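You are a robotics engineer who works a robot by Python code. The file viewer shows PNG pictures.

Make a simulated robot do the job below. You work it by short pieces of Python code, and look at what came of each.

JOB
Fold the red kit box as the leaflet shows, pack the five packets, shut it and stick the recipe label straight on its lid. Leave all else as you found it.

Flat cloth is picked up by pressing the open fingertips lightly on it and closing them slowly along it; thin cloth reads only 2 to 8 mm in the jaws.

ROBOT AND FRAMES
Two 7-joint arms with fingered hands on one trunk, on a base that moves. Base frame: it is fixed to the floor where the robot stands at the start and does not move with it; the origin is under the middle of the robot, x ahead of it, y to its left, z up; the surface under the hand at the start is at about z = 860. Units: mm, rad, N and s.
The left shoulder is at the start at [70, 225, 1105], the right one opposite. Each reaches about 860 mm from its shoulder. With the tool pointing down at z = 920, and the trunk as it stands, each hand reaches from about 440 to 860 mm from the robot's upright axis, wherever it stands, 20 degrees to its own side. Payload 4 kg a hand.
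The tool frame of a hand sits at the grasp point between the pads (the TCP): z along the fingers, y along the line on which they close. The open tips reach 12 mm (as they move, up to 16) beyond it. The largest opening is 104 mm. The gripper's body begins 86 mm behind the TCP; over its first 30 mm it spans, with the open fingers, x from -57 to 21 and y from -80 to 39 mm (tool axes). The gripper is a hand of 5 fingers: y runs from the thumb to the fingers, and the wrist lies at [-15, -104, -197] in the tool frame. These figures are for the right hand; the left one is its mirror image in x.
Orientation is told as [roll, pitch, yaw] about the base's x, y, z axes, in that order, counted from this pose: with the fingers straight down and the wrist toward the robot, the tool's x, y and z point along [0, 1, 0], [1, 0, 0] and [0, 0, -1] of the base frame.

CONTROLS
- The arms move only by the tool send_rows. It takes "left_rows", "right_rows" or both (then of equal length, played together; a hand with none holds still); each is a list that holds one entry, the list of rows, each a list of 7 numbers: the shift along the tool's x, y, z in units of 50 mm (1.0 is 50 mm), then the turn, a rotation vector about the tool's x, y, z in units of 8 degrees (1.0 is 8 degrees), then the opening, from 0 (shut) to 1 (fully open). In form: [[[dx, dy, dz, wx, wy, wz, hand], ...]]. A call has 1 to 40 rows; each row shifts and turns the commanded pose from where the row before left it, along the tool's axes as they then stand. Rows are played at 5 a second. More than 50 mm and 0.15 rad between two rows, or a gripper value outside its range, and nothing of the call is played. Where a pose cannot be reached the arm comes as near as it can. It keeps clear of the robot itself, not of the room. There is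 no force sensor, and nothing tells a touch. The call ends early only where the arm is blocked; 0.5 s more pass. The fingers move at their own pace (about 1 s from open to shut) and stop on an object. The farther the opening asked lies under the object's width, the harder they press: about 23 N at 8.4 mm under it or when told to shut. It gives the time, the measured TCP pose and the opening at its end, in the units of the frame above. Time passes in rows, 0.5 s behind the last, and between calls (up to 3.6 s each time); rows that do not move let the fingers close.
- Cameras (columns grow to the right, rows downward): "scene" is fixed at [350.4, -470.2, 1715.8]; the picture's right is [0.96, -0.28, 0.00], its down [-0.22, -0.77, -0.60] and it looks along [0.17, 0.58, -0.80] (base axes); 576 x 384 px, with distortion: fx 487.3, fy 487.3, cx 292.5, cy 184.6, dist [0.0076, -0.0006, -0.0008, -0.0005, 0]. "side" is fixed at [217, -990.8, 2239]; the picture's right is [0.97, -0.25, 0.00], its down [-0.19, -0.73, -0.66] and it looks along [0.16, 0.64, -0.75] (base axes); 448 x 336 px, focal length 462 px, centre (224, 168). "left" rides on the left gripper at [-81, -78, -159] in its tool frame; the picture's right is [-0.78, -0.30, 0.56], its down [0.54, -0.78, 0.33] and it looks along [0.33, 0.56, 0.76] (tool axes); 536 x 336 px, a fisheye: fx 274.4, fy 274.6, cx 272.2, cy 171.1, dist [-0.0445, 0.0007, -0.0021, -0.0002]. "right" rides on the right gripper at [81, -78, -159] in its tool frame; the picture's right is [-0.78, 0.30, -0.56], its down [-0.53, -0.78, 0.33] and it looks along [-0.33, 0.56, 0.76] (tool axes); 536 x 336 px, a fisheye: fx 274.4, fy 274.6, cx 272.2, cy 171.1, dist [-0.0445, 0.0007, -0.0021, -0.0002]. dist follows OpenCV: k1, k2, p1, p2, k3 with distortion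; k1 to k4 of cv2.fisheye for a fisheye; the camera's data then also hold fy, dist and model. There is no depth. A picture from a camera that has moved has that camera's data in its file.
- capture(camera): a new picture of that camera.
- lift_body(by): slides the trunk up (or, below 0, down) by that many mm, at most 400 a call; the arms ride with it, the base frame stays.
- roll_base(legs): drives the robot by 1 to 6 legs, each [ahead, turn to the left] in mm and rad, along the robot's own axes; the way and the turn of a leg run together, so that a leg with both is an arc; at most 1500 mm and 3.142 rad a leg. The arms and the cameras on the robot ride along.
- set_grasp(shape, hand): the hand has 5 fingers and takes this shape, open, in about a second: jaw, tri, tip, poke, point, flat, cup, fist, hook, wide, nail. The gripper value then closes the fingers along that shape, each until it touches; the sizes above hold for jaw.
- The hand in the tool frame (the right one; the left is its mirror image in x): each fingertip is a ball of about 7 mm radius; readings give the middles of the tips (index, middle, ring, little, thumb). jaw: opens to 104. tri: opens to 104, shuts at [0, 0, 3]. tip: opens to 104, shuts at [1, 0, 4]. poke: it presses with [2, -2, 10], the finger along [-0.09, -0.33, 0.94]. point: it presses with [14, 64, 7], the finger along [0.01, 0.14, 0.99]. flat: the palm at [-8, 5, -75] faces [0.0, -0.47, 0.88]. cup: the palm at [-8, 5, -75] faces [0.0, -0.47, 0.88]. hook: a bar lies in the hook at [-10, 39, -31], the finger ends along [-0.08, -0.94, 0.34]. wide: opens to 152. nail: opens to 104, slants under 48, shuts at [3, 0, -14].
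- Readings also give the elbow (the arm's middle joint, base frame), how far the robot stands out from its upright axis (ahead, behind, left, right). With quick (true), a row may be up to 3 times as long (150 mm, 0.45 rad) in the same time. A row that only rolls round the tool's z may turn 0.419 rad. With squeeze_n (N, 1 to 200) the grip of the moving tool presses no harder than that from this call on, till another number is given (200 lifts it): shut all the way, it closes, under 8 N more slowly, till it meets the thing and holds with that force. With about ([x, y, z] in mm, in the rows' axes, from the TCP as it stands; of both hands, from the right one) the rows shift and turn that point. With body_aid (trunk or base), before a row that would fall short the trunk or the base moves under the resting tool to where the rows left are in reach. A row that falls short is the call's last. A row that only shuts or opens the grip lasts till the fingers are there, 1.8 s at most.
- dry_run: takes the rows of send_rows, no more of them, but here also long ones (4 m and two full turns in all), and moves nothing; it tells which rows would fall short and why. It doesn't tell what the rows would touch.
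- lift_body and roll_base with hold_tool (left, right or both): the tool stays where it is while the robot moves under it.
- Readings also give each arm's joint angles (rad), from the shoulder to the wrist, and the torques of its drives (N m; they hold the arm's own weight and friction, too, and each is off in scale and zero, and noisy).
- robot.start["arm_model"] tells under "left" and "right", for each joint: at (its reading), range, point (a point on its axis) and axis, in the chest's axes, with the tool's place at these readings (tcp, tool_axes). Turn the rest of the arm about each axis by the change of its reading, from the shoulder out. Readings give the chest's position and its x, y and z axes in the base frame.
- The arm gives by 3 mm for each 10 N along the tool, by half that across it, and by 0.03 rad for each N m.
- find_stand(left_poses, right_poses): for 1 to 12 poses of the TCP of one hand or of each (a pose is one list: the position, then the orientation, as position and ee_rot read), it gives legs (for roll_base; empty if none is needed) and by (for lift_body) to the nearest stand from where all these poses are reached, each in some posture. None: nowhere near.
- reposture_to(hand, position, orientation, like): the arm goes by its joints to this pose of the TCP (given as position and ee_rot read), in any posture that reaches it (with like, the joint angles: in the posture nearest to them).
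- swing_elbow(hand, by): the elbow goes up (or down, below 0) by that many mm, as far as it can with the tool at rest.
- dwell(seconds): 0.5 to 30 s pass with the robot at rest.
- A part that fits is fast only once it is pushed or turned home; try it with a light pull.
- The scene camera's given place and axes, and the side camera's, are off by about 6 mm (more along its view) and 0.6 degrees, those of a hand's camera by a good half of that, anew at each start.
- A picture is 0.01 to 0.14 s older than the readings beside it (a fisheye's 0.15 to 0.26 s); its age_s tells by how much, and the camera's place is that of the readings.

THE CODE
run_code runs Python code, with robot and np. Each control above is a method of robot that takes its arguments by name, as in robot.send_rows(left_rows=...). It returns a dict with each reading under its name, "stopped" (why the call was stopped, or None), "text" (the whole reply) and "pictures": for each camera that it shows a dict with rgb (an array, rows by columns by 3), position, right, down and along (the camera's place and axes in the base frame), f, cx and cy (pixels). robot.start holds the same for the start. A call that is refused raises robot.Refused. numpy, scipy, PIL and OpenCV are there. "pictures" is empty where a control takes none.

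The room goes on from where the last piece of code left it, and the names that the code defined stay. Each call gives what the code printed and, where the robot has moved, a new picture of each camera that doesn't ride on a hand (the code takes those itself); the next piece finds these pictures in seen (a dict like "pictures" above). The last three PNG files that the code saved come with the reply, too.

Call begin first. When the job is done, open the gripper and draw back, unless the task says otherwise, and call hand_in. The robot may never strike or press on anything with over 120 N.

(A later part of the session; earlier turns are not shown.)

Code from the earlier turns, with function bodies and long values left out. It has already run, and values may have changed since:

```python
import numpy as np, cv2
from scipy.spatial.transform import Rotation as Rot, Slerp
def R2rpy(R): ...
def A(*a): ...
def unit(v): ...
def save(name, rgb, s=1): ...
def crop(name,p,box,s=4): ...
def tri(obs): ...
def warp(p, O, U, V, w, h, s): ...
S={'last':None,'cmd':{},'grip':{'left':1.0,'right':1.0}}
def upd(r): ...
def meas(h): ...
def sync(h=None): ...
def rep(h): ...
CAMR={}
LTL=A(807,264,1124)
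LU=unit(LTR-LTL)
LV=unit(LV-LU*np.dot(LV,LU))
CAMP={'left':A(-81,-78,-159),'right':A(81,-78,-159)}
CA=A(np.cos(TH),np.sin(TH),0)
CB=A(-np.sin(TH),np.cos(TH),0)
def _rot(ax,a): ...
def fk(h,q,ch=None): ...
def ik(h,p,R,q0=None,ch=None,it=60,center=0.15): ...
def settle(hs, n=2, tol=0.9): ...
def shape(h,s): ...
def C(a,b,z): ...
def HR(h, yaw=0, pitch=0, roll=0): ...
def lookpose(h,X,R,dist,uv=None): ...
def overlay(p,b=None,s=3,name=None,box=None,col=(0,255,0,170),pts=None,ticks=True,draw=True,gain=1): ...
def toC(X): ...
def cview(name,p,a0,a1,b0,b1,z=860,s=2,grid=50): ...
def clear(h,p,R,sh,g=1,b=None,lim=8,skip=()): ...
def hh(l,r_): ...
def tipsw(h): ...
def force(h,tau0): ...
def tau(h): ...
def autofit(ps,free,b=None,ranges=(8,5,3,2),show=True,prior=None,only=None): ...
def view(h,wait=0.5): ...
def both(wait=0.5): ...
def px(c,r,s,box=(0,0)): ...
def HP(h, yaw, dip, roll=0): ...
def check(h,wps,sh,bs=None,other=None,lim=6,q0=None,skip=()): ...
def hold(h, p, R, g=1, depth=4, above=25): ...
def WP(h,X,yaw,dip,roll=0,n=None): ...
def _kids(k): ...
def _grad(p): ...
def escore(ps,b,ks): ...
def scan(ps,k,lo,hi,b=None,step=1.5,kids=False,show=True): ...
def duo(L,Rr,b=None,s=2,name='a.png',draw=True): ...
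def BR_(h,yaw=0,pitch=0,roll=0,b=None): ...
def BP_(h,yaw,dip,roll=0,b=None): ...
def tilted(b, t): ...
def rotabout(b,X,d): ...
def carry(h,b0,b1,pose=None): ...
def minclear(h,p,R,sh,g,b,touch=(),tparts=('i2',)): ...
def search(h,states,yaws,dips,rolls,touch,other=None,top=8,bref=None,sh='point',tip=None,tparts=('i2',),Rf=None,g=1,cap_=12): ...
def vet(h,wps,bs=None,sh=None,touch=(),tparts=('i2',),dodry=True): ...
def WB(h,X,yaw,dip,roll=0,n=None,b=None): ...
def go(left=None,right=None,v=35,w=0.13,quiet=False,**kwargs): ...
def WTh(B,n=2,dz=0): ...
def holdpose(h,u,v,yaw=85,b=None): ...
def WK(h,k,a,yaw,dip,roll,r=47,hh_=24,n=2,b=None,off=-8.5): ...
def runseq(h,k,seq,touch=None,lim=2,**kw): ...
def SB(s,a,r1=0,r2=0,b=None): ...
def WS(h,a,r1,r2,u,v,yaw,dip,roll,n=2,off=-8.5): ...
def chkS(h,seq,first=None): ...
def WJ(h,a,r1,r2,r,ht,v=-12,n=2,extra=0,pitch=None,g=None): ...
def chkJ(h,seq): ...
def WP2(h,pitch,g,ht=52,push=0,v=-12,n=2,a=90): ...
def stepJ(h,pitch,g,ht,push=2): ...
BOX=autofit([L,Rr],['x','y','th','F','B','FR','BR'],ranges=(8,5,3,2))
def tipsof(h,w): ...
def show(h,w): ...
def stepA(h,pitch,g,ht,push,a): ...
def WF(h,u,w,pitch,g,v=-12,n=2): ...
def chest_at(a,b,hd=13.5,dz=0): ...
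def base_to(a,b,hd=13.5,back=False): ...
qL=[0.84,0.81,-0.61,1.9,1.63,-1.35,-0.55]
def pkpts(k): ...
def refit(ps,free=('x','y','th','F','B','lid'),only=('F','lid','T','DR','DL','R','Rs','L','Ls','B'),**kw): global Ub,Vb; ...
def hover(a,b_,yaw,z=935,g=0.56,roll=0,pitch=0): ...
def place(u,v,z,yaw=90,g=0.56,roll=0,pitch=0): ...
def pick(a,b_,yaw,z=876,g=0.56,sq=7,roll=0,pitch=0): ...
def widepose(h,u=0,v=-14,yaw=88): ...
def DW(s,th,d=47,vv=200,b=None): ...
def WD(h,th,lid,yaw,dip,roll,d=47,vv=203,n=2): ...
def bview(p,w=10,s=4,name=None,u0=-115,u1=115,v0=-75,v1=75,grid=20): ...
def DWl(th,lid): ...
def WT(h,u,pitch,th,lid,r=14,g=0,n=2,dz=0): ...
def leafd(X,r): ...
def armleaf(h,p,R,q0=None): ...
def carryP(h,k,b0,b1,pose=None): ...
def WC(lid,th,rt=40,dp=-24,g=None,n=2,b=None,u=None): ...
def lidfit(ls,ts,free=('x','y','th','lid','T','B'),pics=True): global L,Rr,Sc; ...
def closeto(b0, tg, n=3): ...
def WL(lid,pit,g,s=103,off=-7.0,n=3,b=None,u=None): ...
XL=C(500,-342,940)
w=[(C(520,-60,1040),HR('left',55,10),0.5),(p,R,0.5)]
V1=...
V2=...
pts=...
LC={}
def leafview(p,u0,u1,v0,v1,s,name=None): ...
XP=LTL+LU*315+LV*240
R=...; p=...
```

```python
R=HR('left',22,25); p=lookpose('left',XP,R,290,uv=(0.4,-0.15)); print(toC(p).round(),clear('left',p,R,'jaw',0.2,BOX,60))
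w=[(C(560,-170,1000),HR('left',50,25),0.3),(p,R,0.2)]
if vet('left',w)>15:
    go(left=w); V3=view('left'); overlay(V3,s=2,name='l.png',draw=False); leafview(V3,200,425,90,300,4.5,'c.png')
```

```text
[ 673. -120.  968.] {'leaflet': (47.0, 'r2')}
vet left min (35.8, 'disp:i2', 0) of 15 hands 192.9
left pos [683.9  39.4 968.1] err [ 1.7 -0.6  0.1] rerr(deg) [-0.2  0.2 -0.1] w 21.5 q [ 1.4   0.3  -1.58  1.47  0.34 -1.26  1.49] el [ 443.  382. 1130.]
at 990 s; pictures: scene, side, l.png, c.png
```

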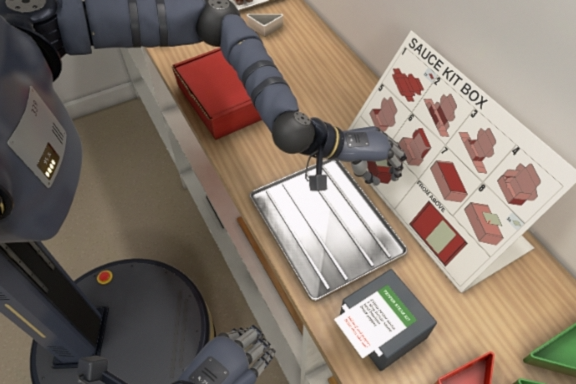

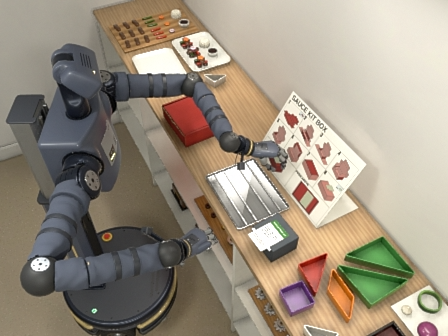

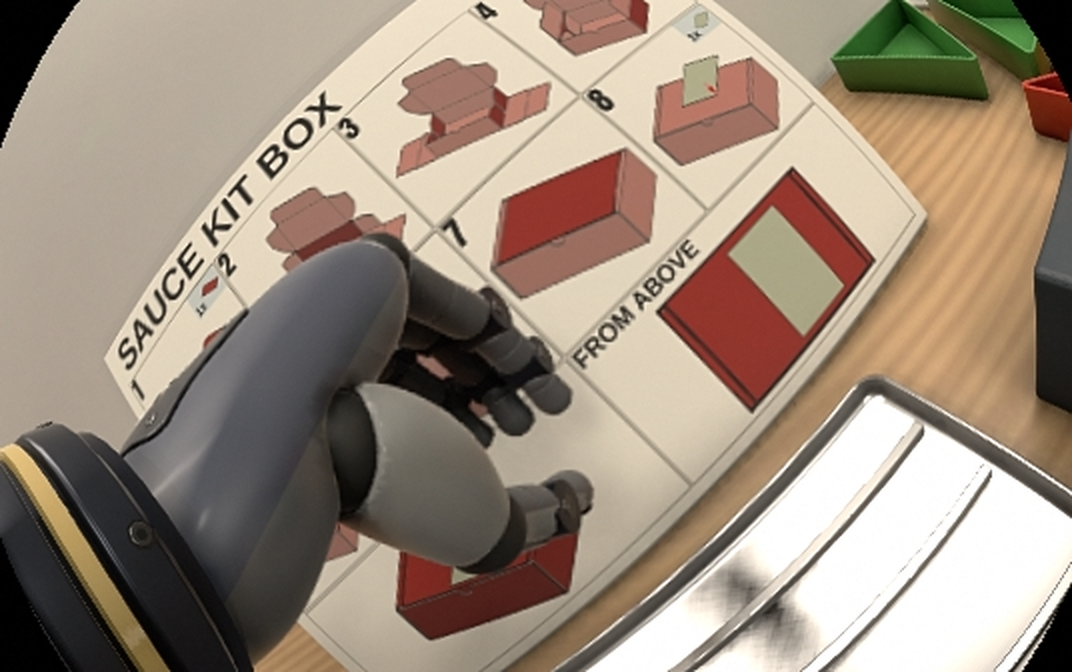

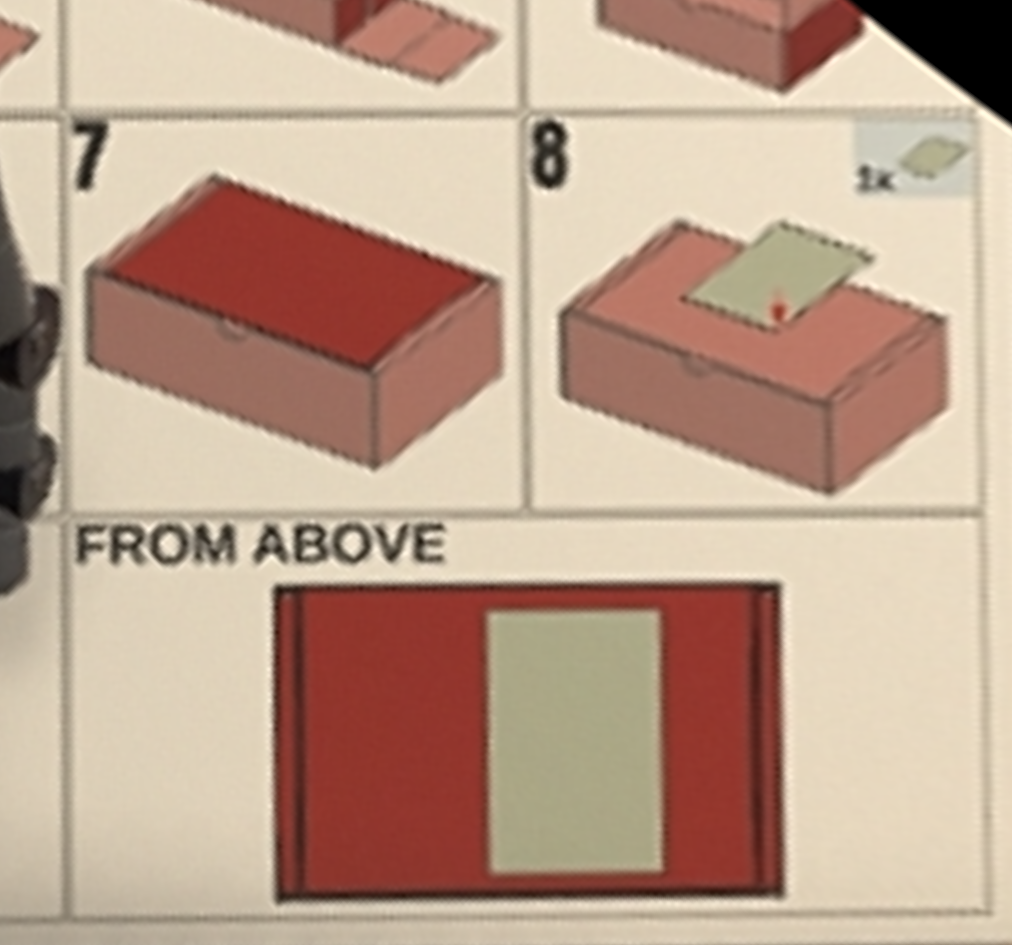

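```python
R=HR('left',75,30); p=lookpose('left',C(470,-342,938),R,265); print(toC(p))
w=[(C(580,-130,1010),HR('left',50,25),0.3),(p,R,0.2)]
if vet('left',w)>15: go(left=w)
LH=3.8; dL=unit(CA*np.cos(np.radians(LH))+CB*np.sin(np.radians(LH))); sL=np.cross([0,0,1],dL)
NM=C(446.8,-341.5,937.5)
Rp=HR('right',LH,90)
def gp(depth,dz=0.5,side=5): return NM+dL*depth+sL*side+A(0,0,dz)-Rp@A(0,-0.5,3.5)
wr=[(C(300,-340,990),HR('right',15,60),0.25),(gp(-60),Rp,0.25)]
print(vet('right',wr))
```

```text
[ 523.206 -239.412  966.657]
vet left min (28.7, 'disp:i2', 15) of 16 hands 177.7
left pos [ 565.7 -111.5  967. ] err [ 1.1 -0.8  0.3] rerr(deg) [-0.2  0.  -0.3] w 22.4 q [ 1.42  0.25 -1.67  1.48  0.48 -0.46  1.07] el [ 441.  364. 1134.]
vet right min (64.0, 'counter:t2', 16) of 17 hands 142.6
right hand would fall short: row 7, 8, 9, 10, 11, 12, 13 (row 7: joint 3, 5 at its end (1 is at the shoulder); short by 7.0 mm and 0.087 rad; another posture of the arm reaches the last pose; with body_aid the robot looks for a place from which the rows are in reach)
right fingertips at the last pose, as now bent (base frame): [[453.0, -235.0, 996.
-99
at 992 s; pictures: scene, side
```

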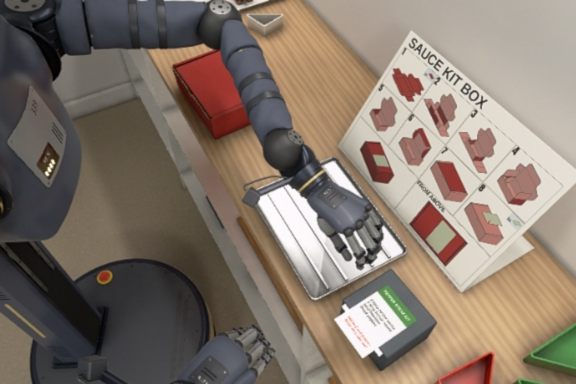

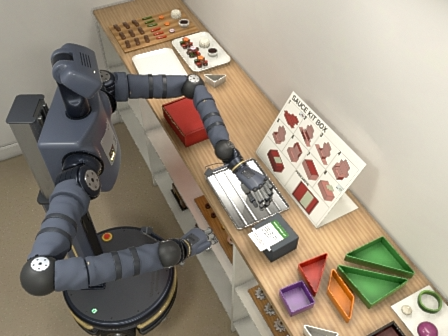

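```python
pR=C(250,-400,1010); RR=HR('right',LH,75)
q,ep,er,mg,pts=ik('right',pR,RR,[0.1,0.3,0.4,1.6,2.0,-1.1,-1.5]); print(q.round(2),ep,mg,toC(pts[3]).round())
try:
    r=upd(robot.reposture_to(hand='right',position=pR.tolist(),orientation=R2rpy(RR).tolist(),like=q.tolist())); sync('right'); rep('right'); print(r['stopped'])
    wr=[(gp(-60),Rp,0.25)]
    print(vet('right',wr+[(gp(11),Rp,0.25)]))
except robot.Refused as e: print(e)
```

```text
[ 0.    0.2   0.92  1.78  2.01 -1.3  -1.27] 3.26540580689313e-13 0.6029500530380973 [ -28. -140.  865.]
it found no way there; nothing moved
at 992 s; pictures: scene, side
```

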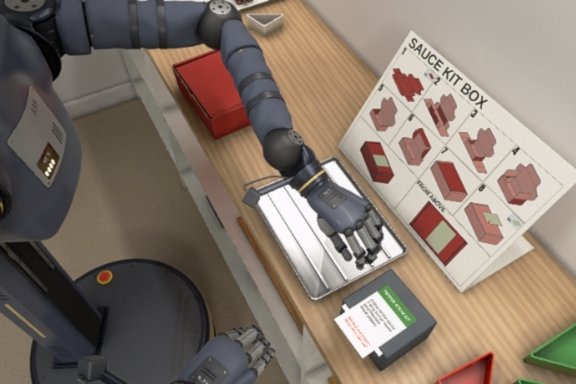

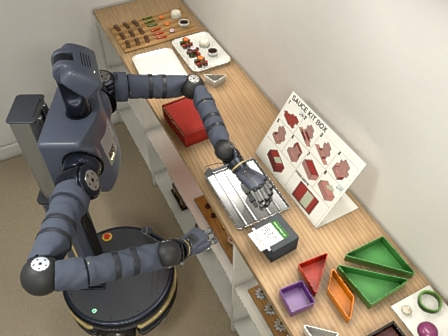

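```python
r=upd(robot.swing_elbow(hand='right',by=-330)); sync('right'); rep('right'); print(r['stopped'],r['text'][:200])
wr=[(C(300,-340,990),HR('right',15,60),0.25),(gp(-60),Rp,0.25)]
print(vet('right',wr+[(gp(11),Rp,0.25)]))
```

```text
right pos [ 313.9 -241.2  997.2] err [0. 0. 0.] rerr(deg) [0. 0. 0.] w 98.7 q [ 1.39  1.69 -1.35  2.08  2.11 -0.94 -0.6 ] el [ -82. -379. 1167.]
None t: 995.3
left_position: [565.8, -111.8, 966.8]
left_ee_rot: [-0.003, -0.526, -1.074]
left_gripper_width: 22.8
left_shape: jaw
left_fingertips: [[-5.6, 16.8, 4.0], [11.0, 17.5, 3.1], [27.5, 18.0, -0.2]
vet right min (6.1, 'disp:t2', 21) of 22 hands 84.3
right hand would fall short: row 8, 9, 10, 11, 12, 13, 14, 15, 16 (row 8: joint 3, 5 at its end (1 is at the shoulder); short by 8.0 mm and 0.105 rad; another posture of the arm reaches the last pose; with body_aid the robot looks for a place from which the rows are in reach)
right fingertips at the last pose, as now bent (base frame): [[522.0, -21
-99
at 995 s; pictures: scene, side
```

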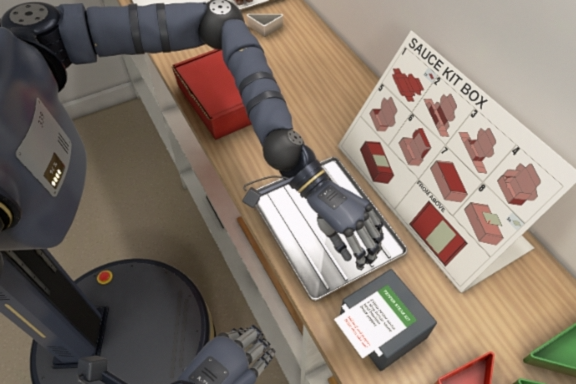

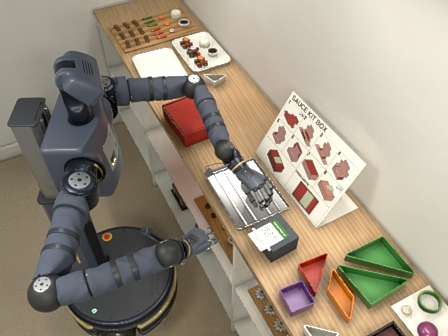

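```python
q0=A(*S['last']['right_joint angles'])
qt,ep,er,mg,pts=ik('right',C(330,-350,960),Rp,[0.2,0.3,0.3,1.6,2.0,-1.1,-1.5],center=0.0); print(qt.round(2),ep,mg,toC(pts[3]).round())
for t in np.linspace(0,1,7):
    q=q0+(qt-q0)*t; p,R,pts,_=fk('right',q); print(round(t,2),toC(p).round(),toC(pts[3]).round(),clear('right',p,R,'jaw',1,BOX,80),hh((*meas('left'),'jaw',0.2),(p,R,'jaw',1))[0])
```

```text
[-0.02  0.09  0.62  1.67  2.3  -1.15 -1.72] 2.8421709430404007e-13 0.49316100561413223 [ -11. -105.  832.]
0.0 [ 250. -308.  998.] [-167. -349. 1168.] {} 177.5
0.17 [ 325. -258. 1026.] [ -91. -380. 1143.] {} 85.1
0.33 [ 381. -201. 1058.] [ -25. -384. 1085.] {} 11.6
0.5 [ 414. -175. 1094.] [  18. -355. 1007.] {} 36.6
0.67 [ 424. -203. 1108.] [  32. -295.  927.] {} 71.5
0.83 [ 404. -276. 1068.] [  19. -209.  864.] {} 104.5
1.0 [ 330. -350.  960.] [ -11. -105.  832.] {} 194.9
at 995 s; pictures: none, as the robot has not moved
```

```python
p0,Ra=meas('right'); p1=C(300,-380,970); R1=HR('right',LH,80)
qt,*_=ik('right',p1,R1,[0.1,0.3,0.3,1.6,2.0,-1.1,-1.5],center=0.0)
sl=Slerp([0,1],Rot.from_matrix([Ra,R1])); steps=[]
for t in (0.25,0.5,0.75,1):
    p=p0+(p1-p0)*t; R=sl(t).as_matrix(); q,ep,er,mg,pts=ik('right',p,R,q0+(qt-q0)*t,center=0.0); print(t,q.round(2),round(ep,1),round(mg,2),toC(pts[3]).round()); steps.append((p,R,q))
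for p,R,q in steps:
    try:
        r=upd(robot.reposture_to(hand='right',position=p.tolist(),orientation=R2rpy(R).tolist(),like=q.tolist())); sync('right'); rep('right')
        if r['stopped']: print(r['stopped']); break
    except robot.Refused as e: print(e); break
print(vet('right',[(gp(-60),Rp,0.25),(gp(11),Rp,0.25)]))
```

```text
0.25 [ 0.87  1.84 -1.14  2.08  2.76 -0.53 -1.33] 0.0 0.1 [-190. -329. 1212.]
0.5 [-0.61  0.99  0.65  2.03  2.26 -0.72 -1.13] 0.0 0.49 [-204. -277. 1010.]
0.75 [-0.3   0.57  0.59  1.92  2.19 -0.89 -1.31] 0.0 0.6 [-143. -201.  895.]
1 [-0.09  0.25  0.66  1.75  2.23 -1.07 -1.53] 0.0 0.63 [ -55. -140.  843.]
right pos [ 330.  -255.3  991. ] err [0. 0. 0.] rerr(deg) [0. 0. 0.] w 98.8 q [ 0.91  1.84 -1.16  2.08  2.73 -0.54 -1.3 ] el [-109. -363. 1207.]
right pos [ 348.3 -270.6  983.4] err [0. 0. 0.] rerr(deg) [0. 0. 0.] w 98.8 q [ 2.48  2.11 -2.5   2.02  2.34 -0.68 -1.21] el [-137. -322. 1030.]
right pos [ 363.2 -285.1  976.6] err [0. 0. 0.] rerr(deg) [0. 0. 0.] w 98.8 q [-0.54  0.88  0.46  1.9   2.77 -0.65 -1.77] el [-133. -293.  982.]
it found no way there; nothing moved
vet right min (6.1, 'disp:t2', 12) of 13 hands 84.3
6.1
at 1007 s; pictures: scene, side
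```

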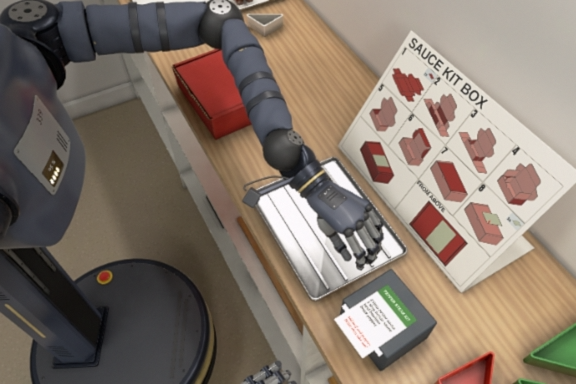

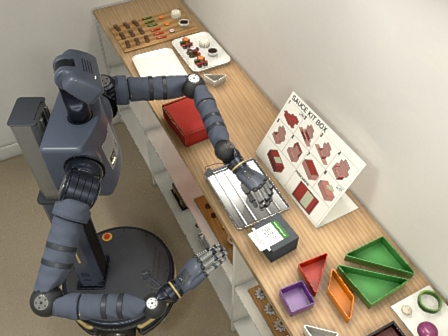

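```python
shape('right','tri')
def gp(depth,dz=0.5,side=0): return NM+dL*depth+sL*side+A(0,0,dz)-Rp@A(0,-0.3,3.5)
wr=[(gp(-70),Rp,0.25),(gp(-18),Rp,0.25)]
if vet('right',wr+[(gp(11),Rp,0.25)])>3:
    go(right=wr); settle('right',tol=0.5); rep('right'); print(toC(tipsw('right')).round(1).tolist())
    L,Rr=both(); lp=np.array([LC[k] for k in ('FL','FR','NR','NL')])
    overlay(L,s=2,name='l.png',draw=False,pts=np.vstack([lp,tipsw('right')[[0,1,4]]])); overlay(Rr,s=2,name='r.png',draw=False,pts=lp,gain=1.2)
```

```text
vet right min (5.7, 'disp:t2', 12) of 13 hands 87.8
right pos [ 493.9 -233.9  939.7] err [0.3 0.3 1.4] rerr(deg) [-0.2  0.3  0.2] w 27.9 q [ 0.11  0.2   0.3   1.41  2.51 -1.02 -2.05] el [  46. -142.  854.]
right pos [ 493.3 -233.7  937.1] err [-0.3  0.5 -1.2] rerr(deg) [-0.2  0.3  0.3] w 27.2 q [ 0.1   0.2   0.3   1.41  2.51 -1.02 -2.05] el [  44. -139.  856.]
[[429.1, -332.1, 957.3], [429.5, -350.9, 957.3], [371.8, -371.1, 930.7], [366.8, -383.1, 928.6], [428.1, -342.2, 916.0]]
at 1012 s; pictures: scene, side, l.png, r.png
```

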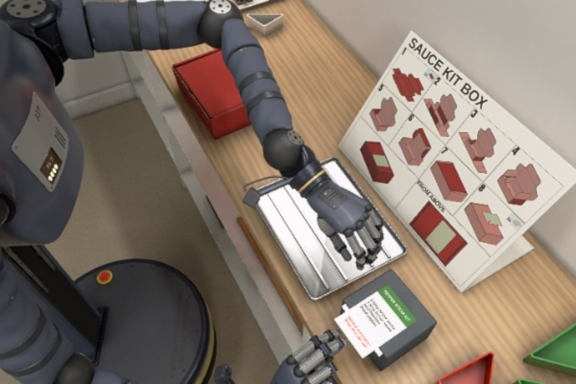

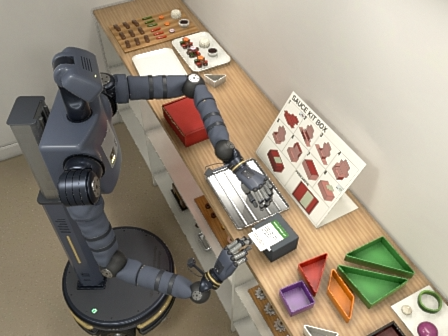

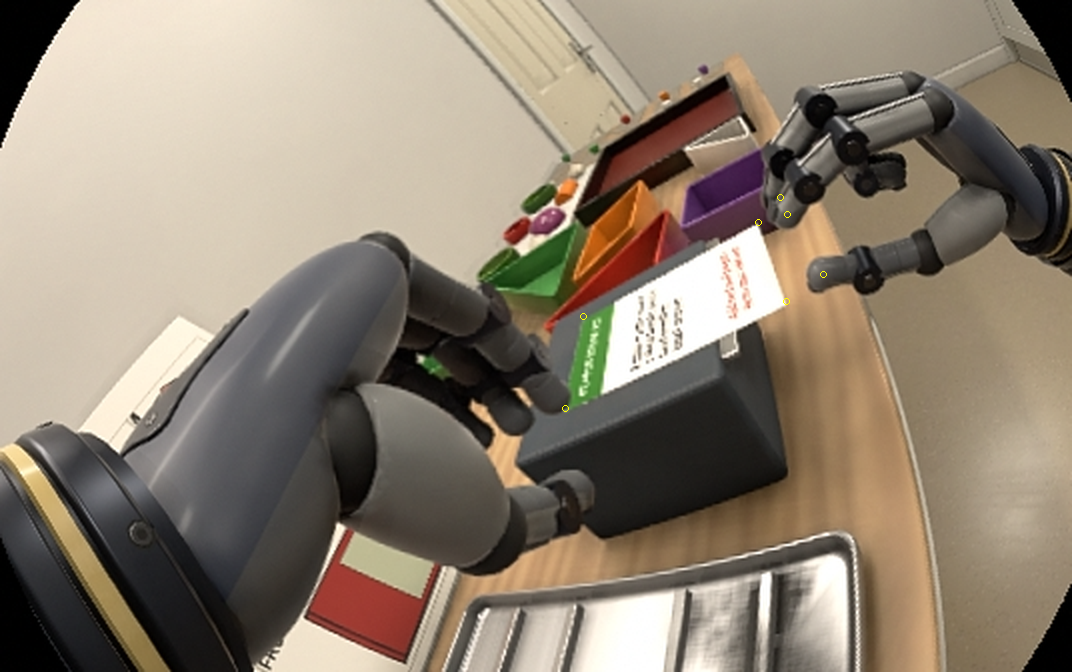

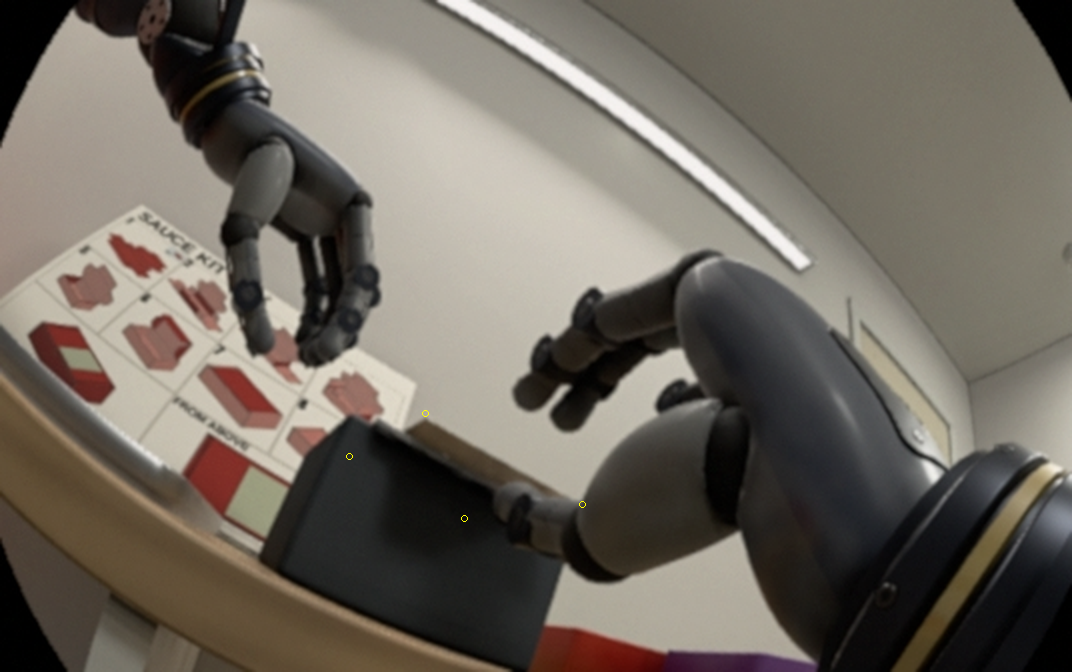

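```python
go(right=(gp(11,0),Rp,0.25,4)); settle('right',tol=0.7); print(toC(tipsw('right'))[[0,1,4]].round(1).tolist())
p,R=S['cmd']['right']
go(right=(p,R,0.1,1),squeeze_n=12,quiet=True); upd(robot.dwell(seconds=0.5)); print(toC(tipsw('right'))[[0,1,4]].round(1).tolist())
go(right=(p,R,0,1)); upd(robot.dwell(seconds=0.5)); print(toC(tipsw('right'))[[0,1,4]].round(1).tolist())
L,Rr=both(); overlay(L,s=4,name='l.png',draw=False,pts=lp,box=(240,30,520,280)); overlay(Rr,s=2,name='r.png',draw=False,gain=1.3); tR=tau('right')
```

```text
right pos [ 521.1 -225.9  937.4] err [-0.2 -0.4 -0.4] rerr(deg) [-0.2  0.4  0.1] w 27.1 q [ 0.18  0.17  0.28  1.31  2.48 -1.04 -2.09] el [  74. -138.  866.]
[[458.0, -331.0, 957.5], [458.4, -349.8, 957.6], [456.9, -341.1, 916.3]]
[[457.0, -331.7, 949.4], [458.2, -349.4, 950.1], [456.3, -341.7, 924.8]]
right pos [ 521.  -225.7  937.9] err [-0.3 -0.2  0.1] rerr(deg) [-0.2  0.3  0.1] w 0.1 q [ 0.18  0.17  0.28  1.31  2.48 -1.04 -2.09] el [  74. -138.  866.]
[[456.8, -332.4, 940.1], [456.4, -349.9, 941.3], [456.7, -341.1, 929.7]]
at 1017 s; pictures: scene, side, l.png, r.png
```

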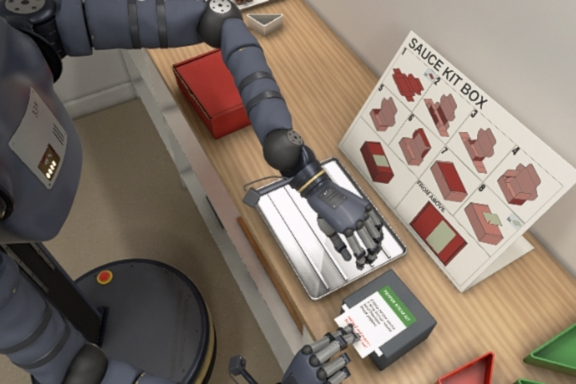

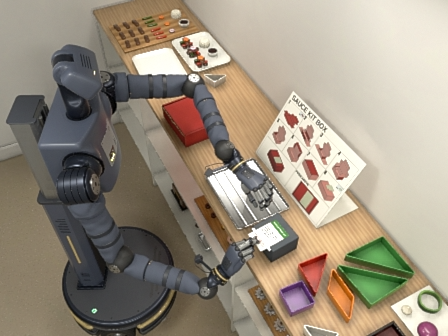

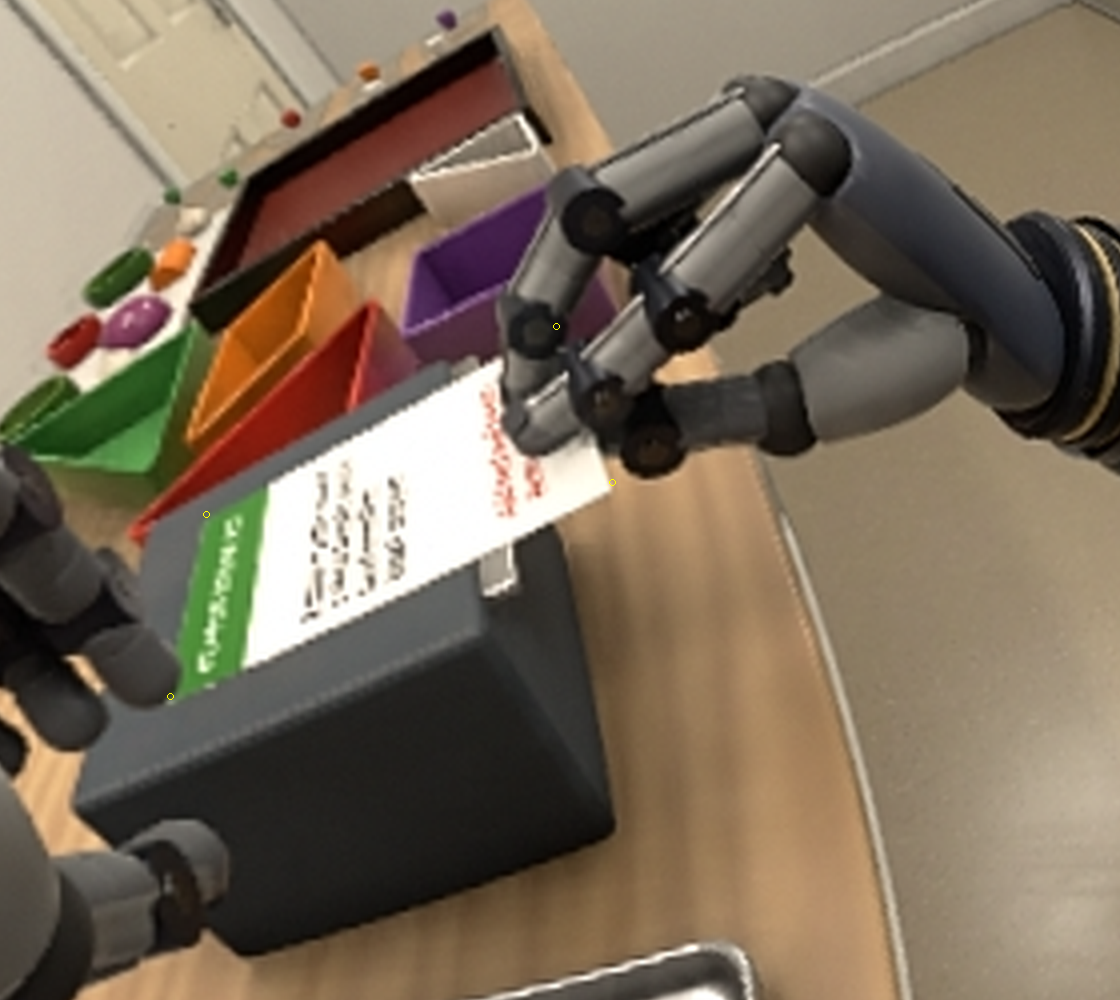

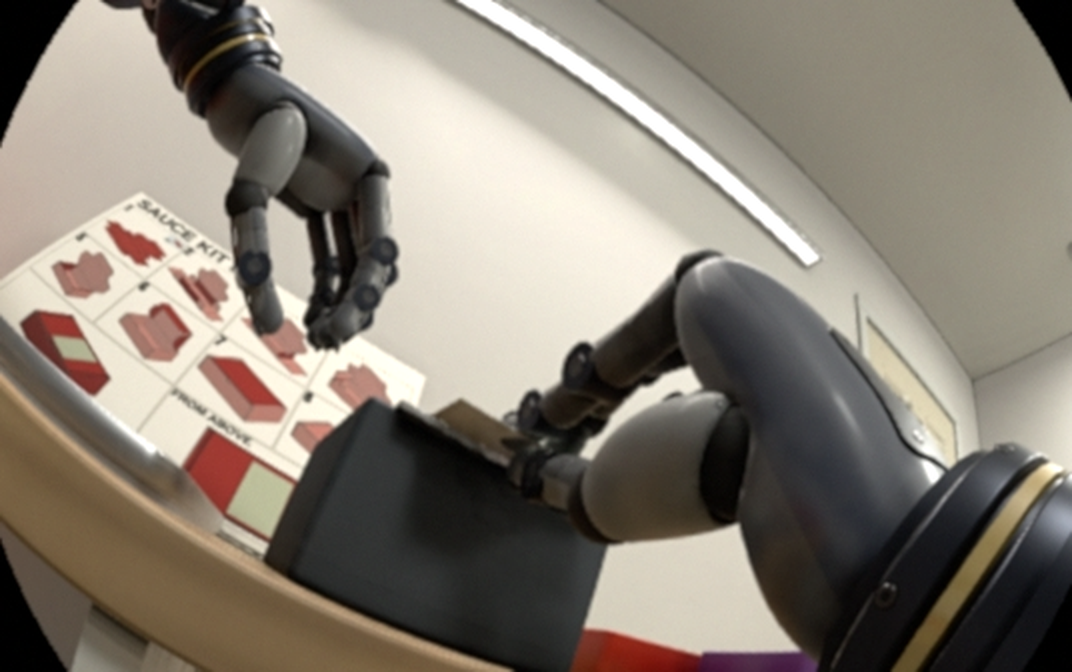

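```python
pg,Rg=S['cmd']['right']; FM=NM+dL*114.3
def peel(deg,back=0,up=0):
    Rd=_rot(sL,np.radians(deg)); return (FM+Rd@(pg-FM)-dL*back+A(0,0,up),Rd@Rg,0,3)
print(toC(peel(6)[0])-toC(pg))
go(right=peel(6)); print(force('right',tR).round(1))
L,Rr=both(); overlay(L,s=4,name='c.png',draw=False,pts=lp,box=(240,30,520,280))
go(right=peel(12)); print(force('right',tR).round(1))
L,Rr=both(); overlay(L,s=4,name='l.png',draw=False,pts=lp,box=(240,30,520,280)); overlay(Rr,s=2,name='r.png',draw=False,gain=1.3)
```

```text
[ 0.615  0.041 11.162]
right pos [ 520.3 -226.1  948.8] err [-1.6 -0.8 -0.2] rerr(deg) [ 0.1 -0.1  0.1] w 0.1 q [ 0.14  0.23  0.23  1.44  2.44 -0.89 -1.99] el [  58. -152.  872.]
[ 1.6  0.4 -0.5]
right pos [ 524.4 -224.3  958.9] err [ 0.8  0.5 -1.1] rerr(deg) [0.1 0.3 0.1] w 0.1 q [ 0.11  0.32  0.17  1.55  2.36 -0.73 -1.85] el [  44. -179.  872.]
[ 4.8  1.9 -0.7]
at 1020 s; pictures: scene, side, c.png, l.png, r.png
```

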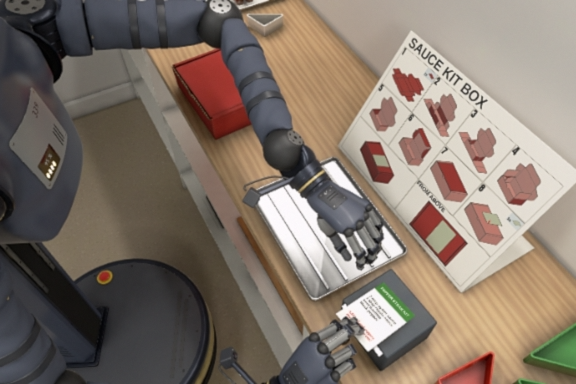

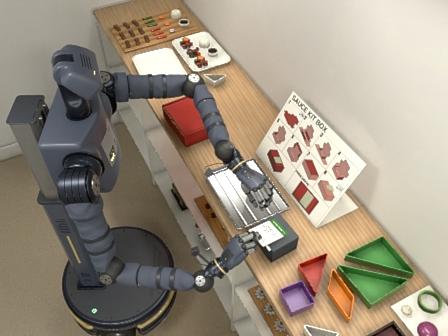

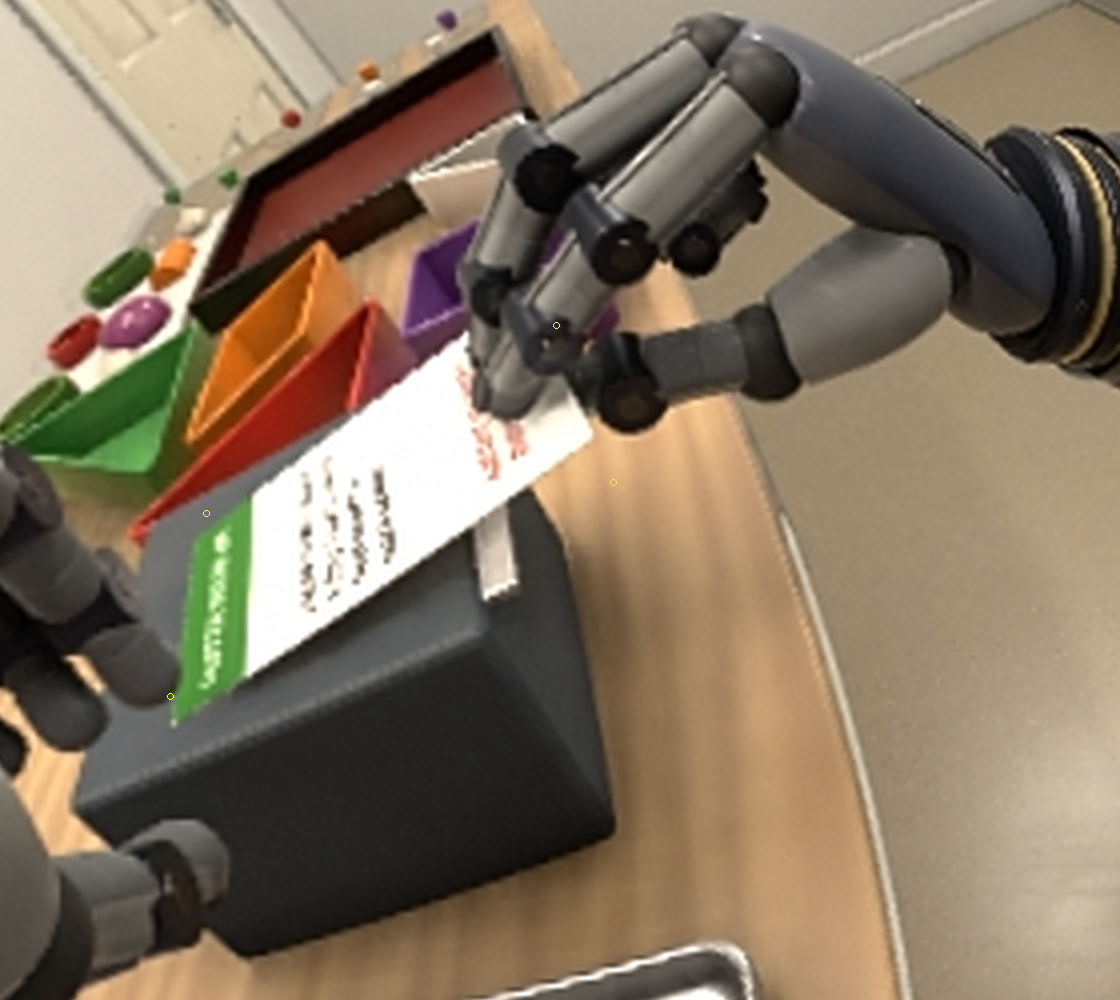

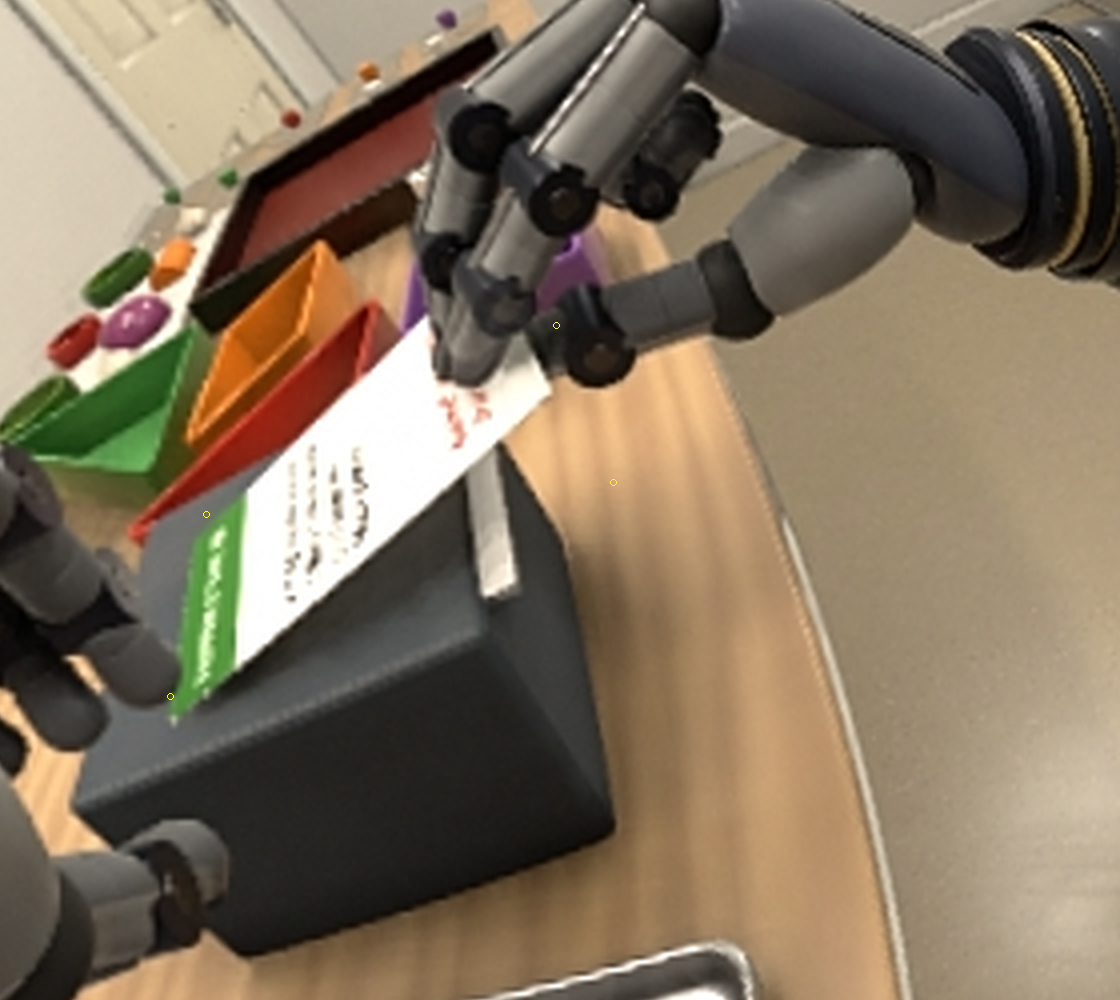

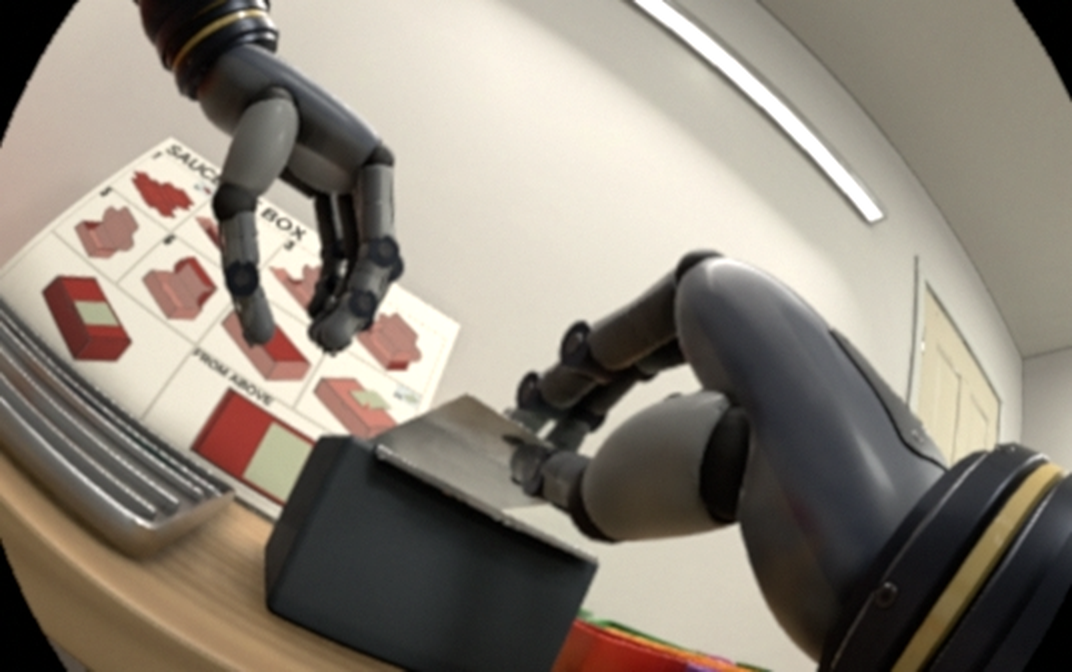

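```python
go(right=[peel(12,0,10),peel(12,5,30)]); print(toC(tipsw('right'))[[0,1,4]].round(1).tolist(),S['last']['right_fingertips'])
L,Rr=both(); Sc=view('scene',0); overlay(L,s=4,name='l.png',draw=False,box=(240,0,520,250)); overlay(Rr,s=4,name='r.png',draw=False,gain=1.3,box=(140,130,380,320)); crop('c.png',Sc,(310,260,450,384),7)
```

```text
right pos [ 519.1 -224.1  990.2] err [0.2 2.2 0.2] rerr(deg) [0.1 0.3 0.1] w 0.1 q [ 0.1   0.36  0.17  1.65  2.33 -0.65 -1.76] el [  34. -188.  879.]
[[456.5, -329.2, 994.3], [458.0, -346.4, 993.7], [454.6, -338.6, 983.7]] [[9.6, 5.0, 3.7], [-7.7, 4.5, 4.2], [-25.3, -4.0, -65.9], [-36.9, -5.1, -71.3], [0.3, -5.9, 3.5]]
at 1022 s; pictures: scene, side, l.png, r.png, c.png
```

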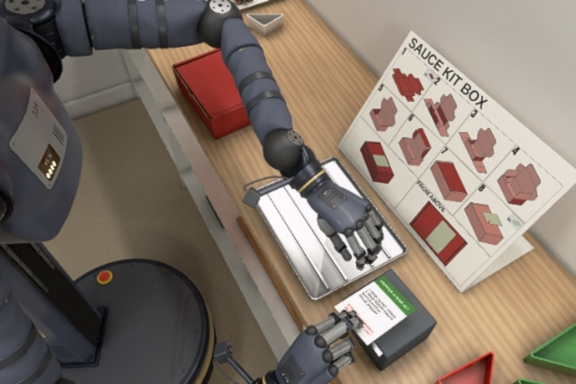

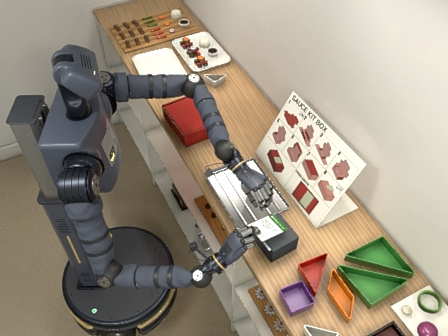

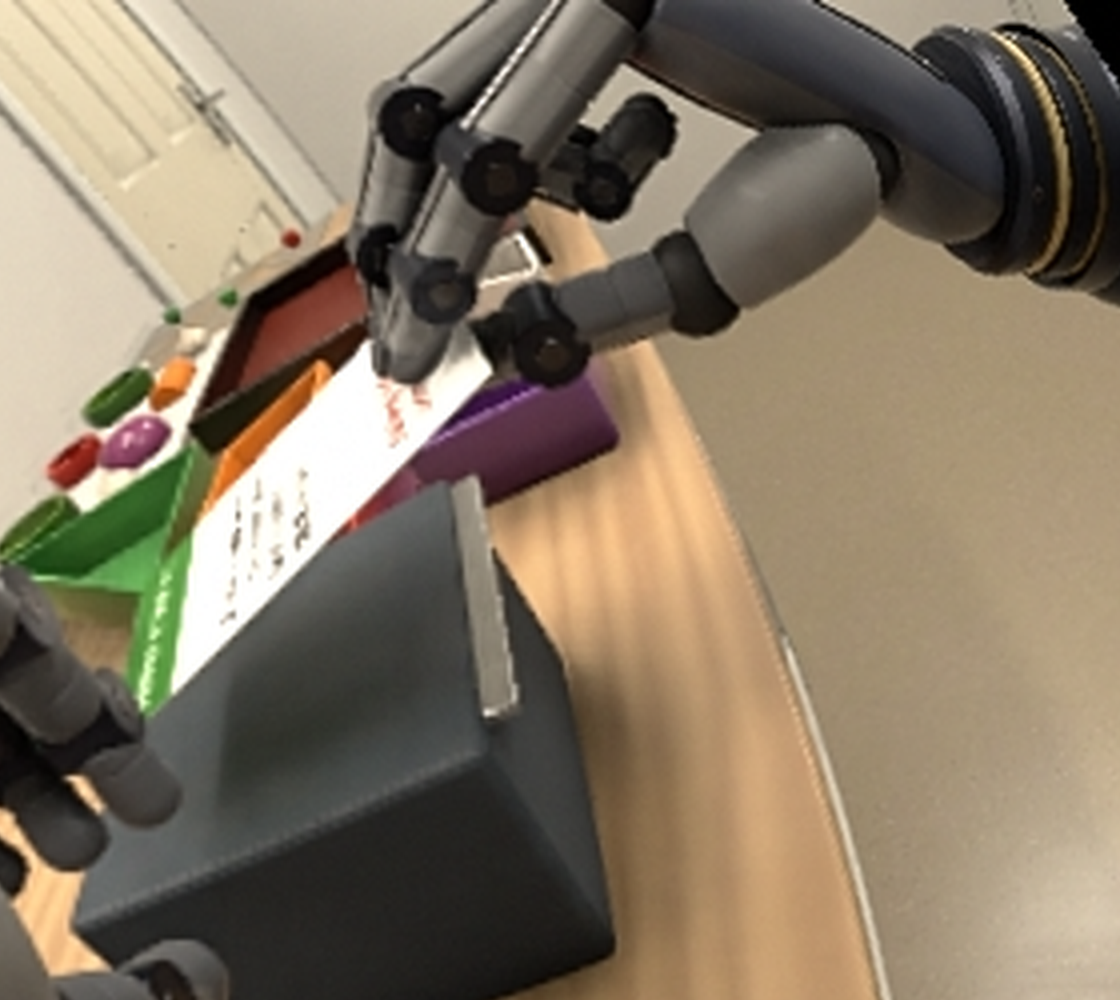

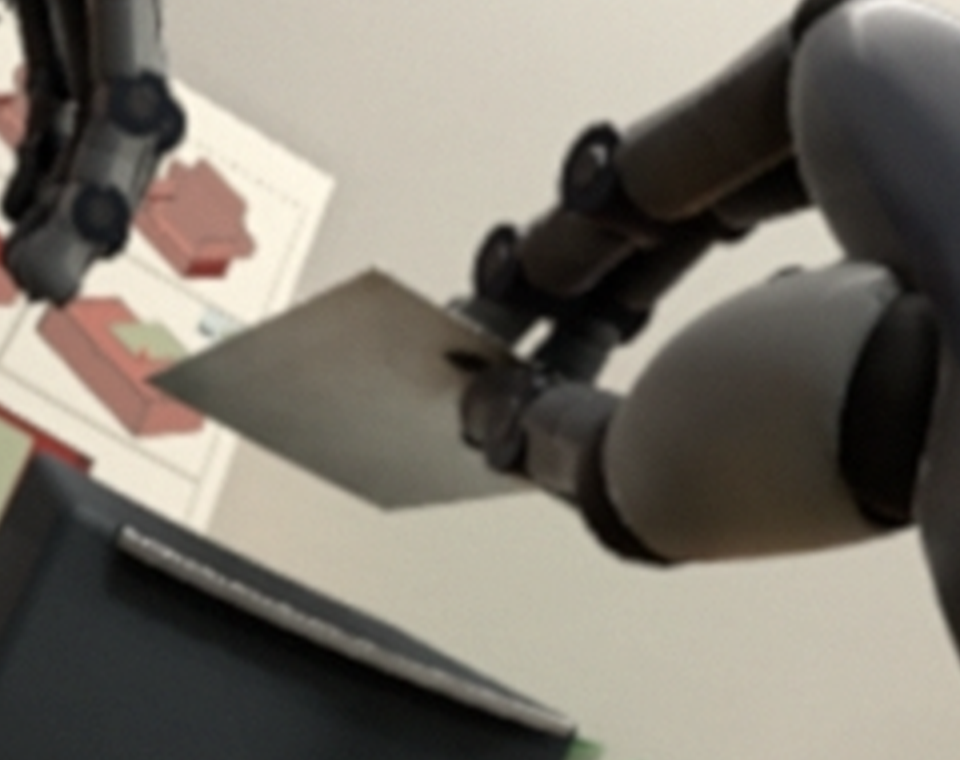

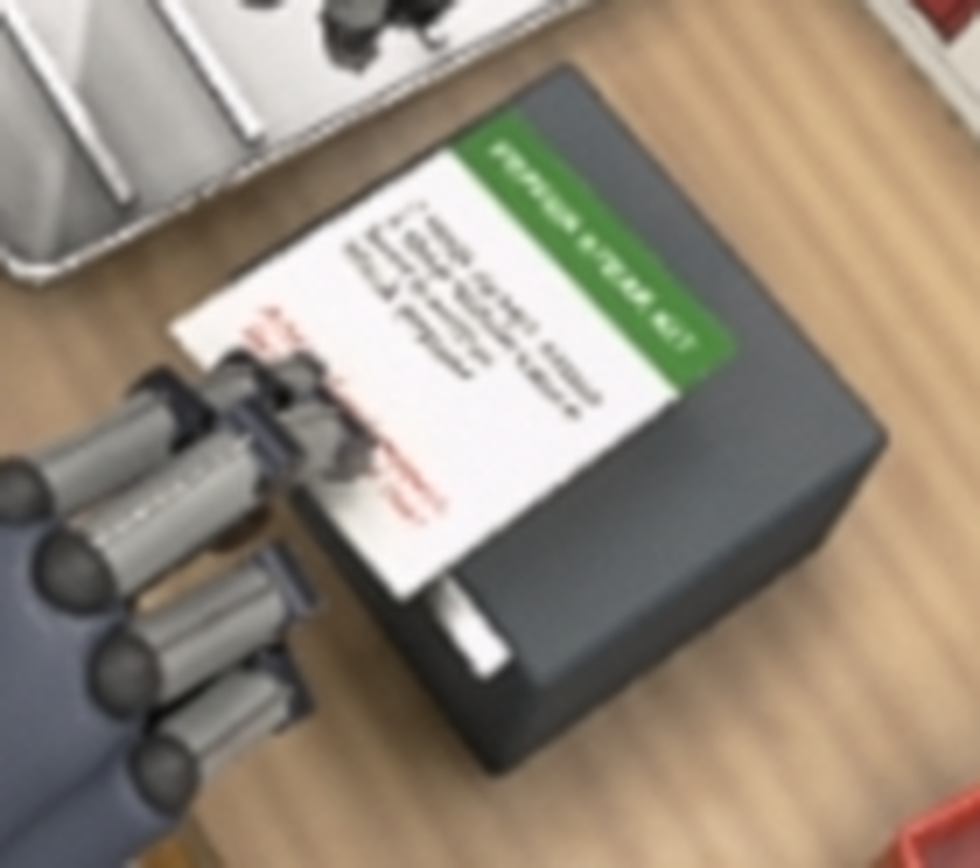

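```python
import inspect
print(CAMR,CAMP)
Rr=view('right'); L=view('left'); Sc=view('scene')
crop('r.png',Rr,(0,0,536,336),3); crop('l.png',L,(0,0,536,336),3); crop('c.png',Sc,(0,0,576,384),3)
```

```text
{'left': array([[-0.776,  0.536,  0.333],
       [-0.298, -0.776,  0.555],
       [ 0.556,  0.332,  0.762]]), 'right': array([[-0.776, -0.534, -0.335],
       [ 0.296, -0.777,  0.555],
       [-0.557,  0.332,  0.761]])} {'left': array([ -81.,  -78., -159.]), 'right': array([  81.,  -78., -159.])}
at 1024 s; pictures: scene, side, r.png, l.png, c.png
```

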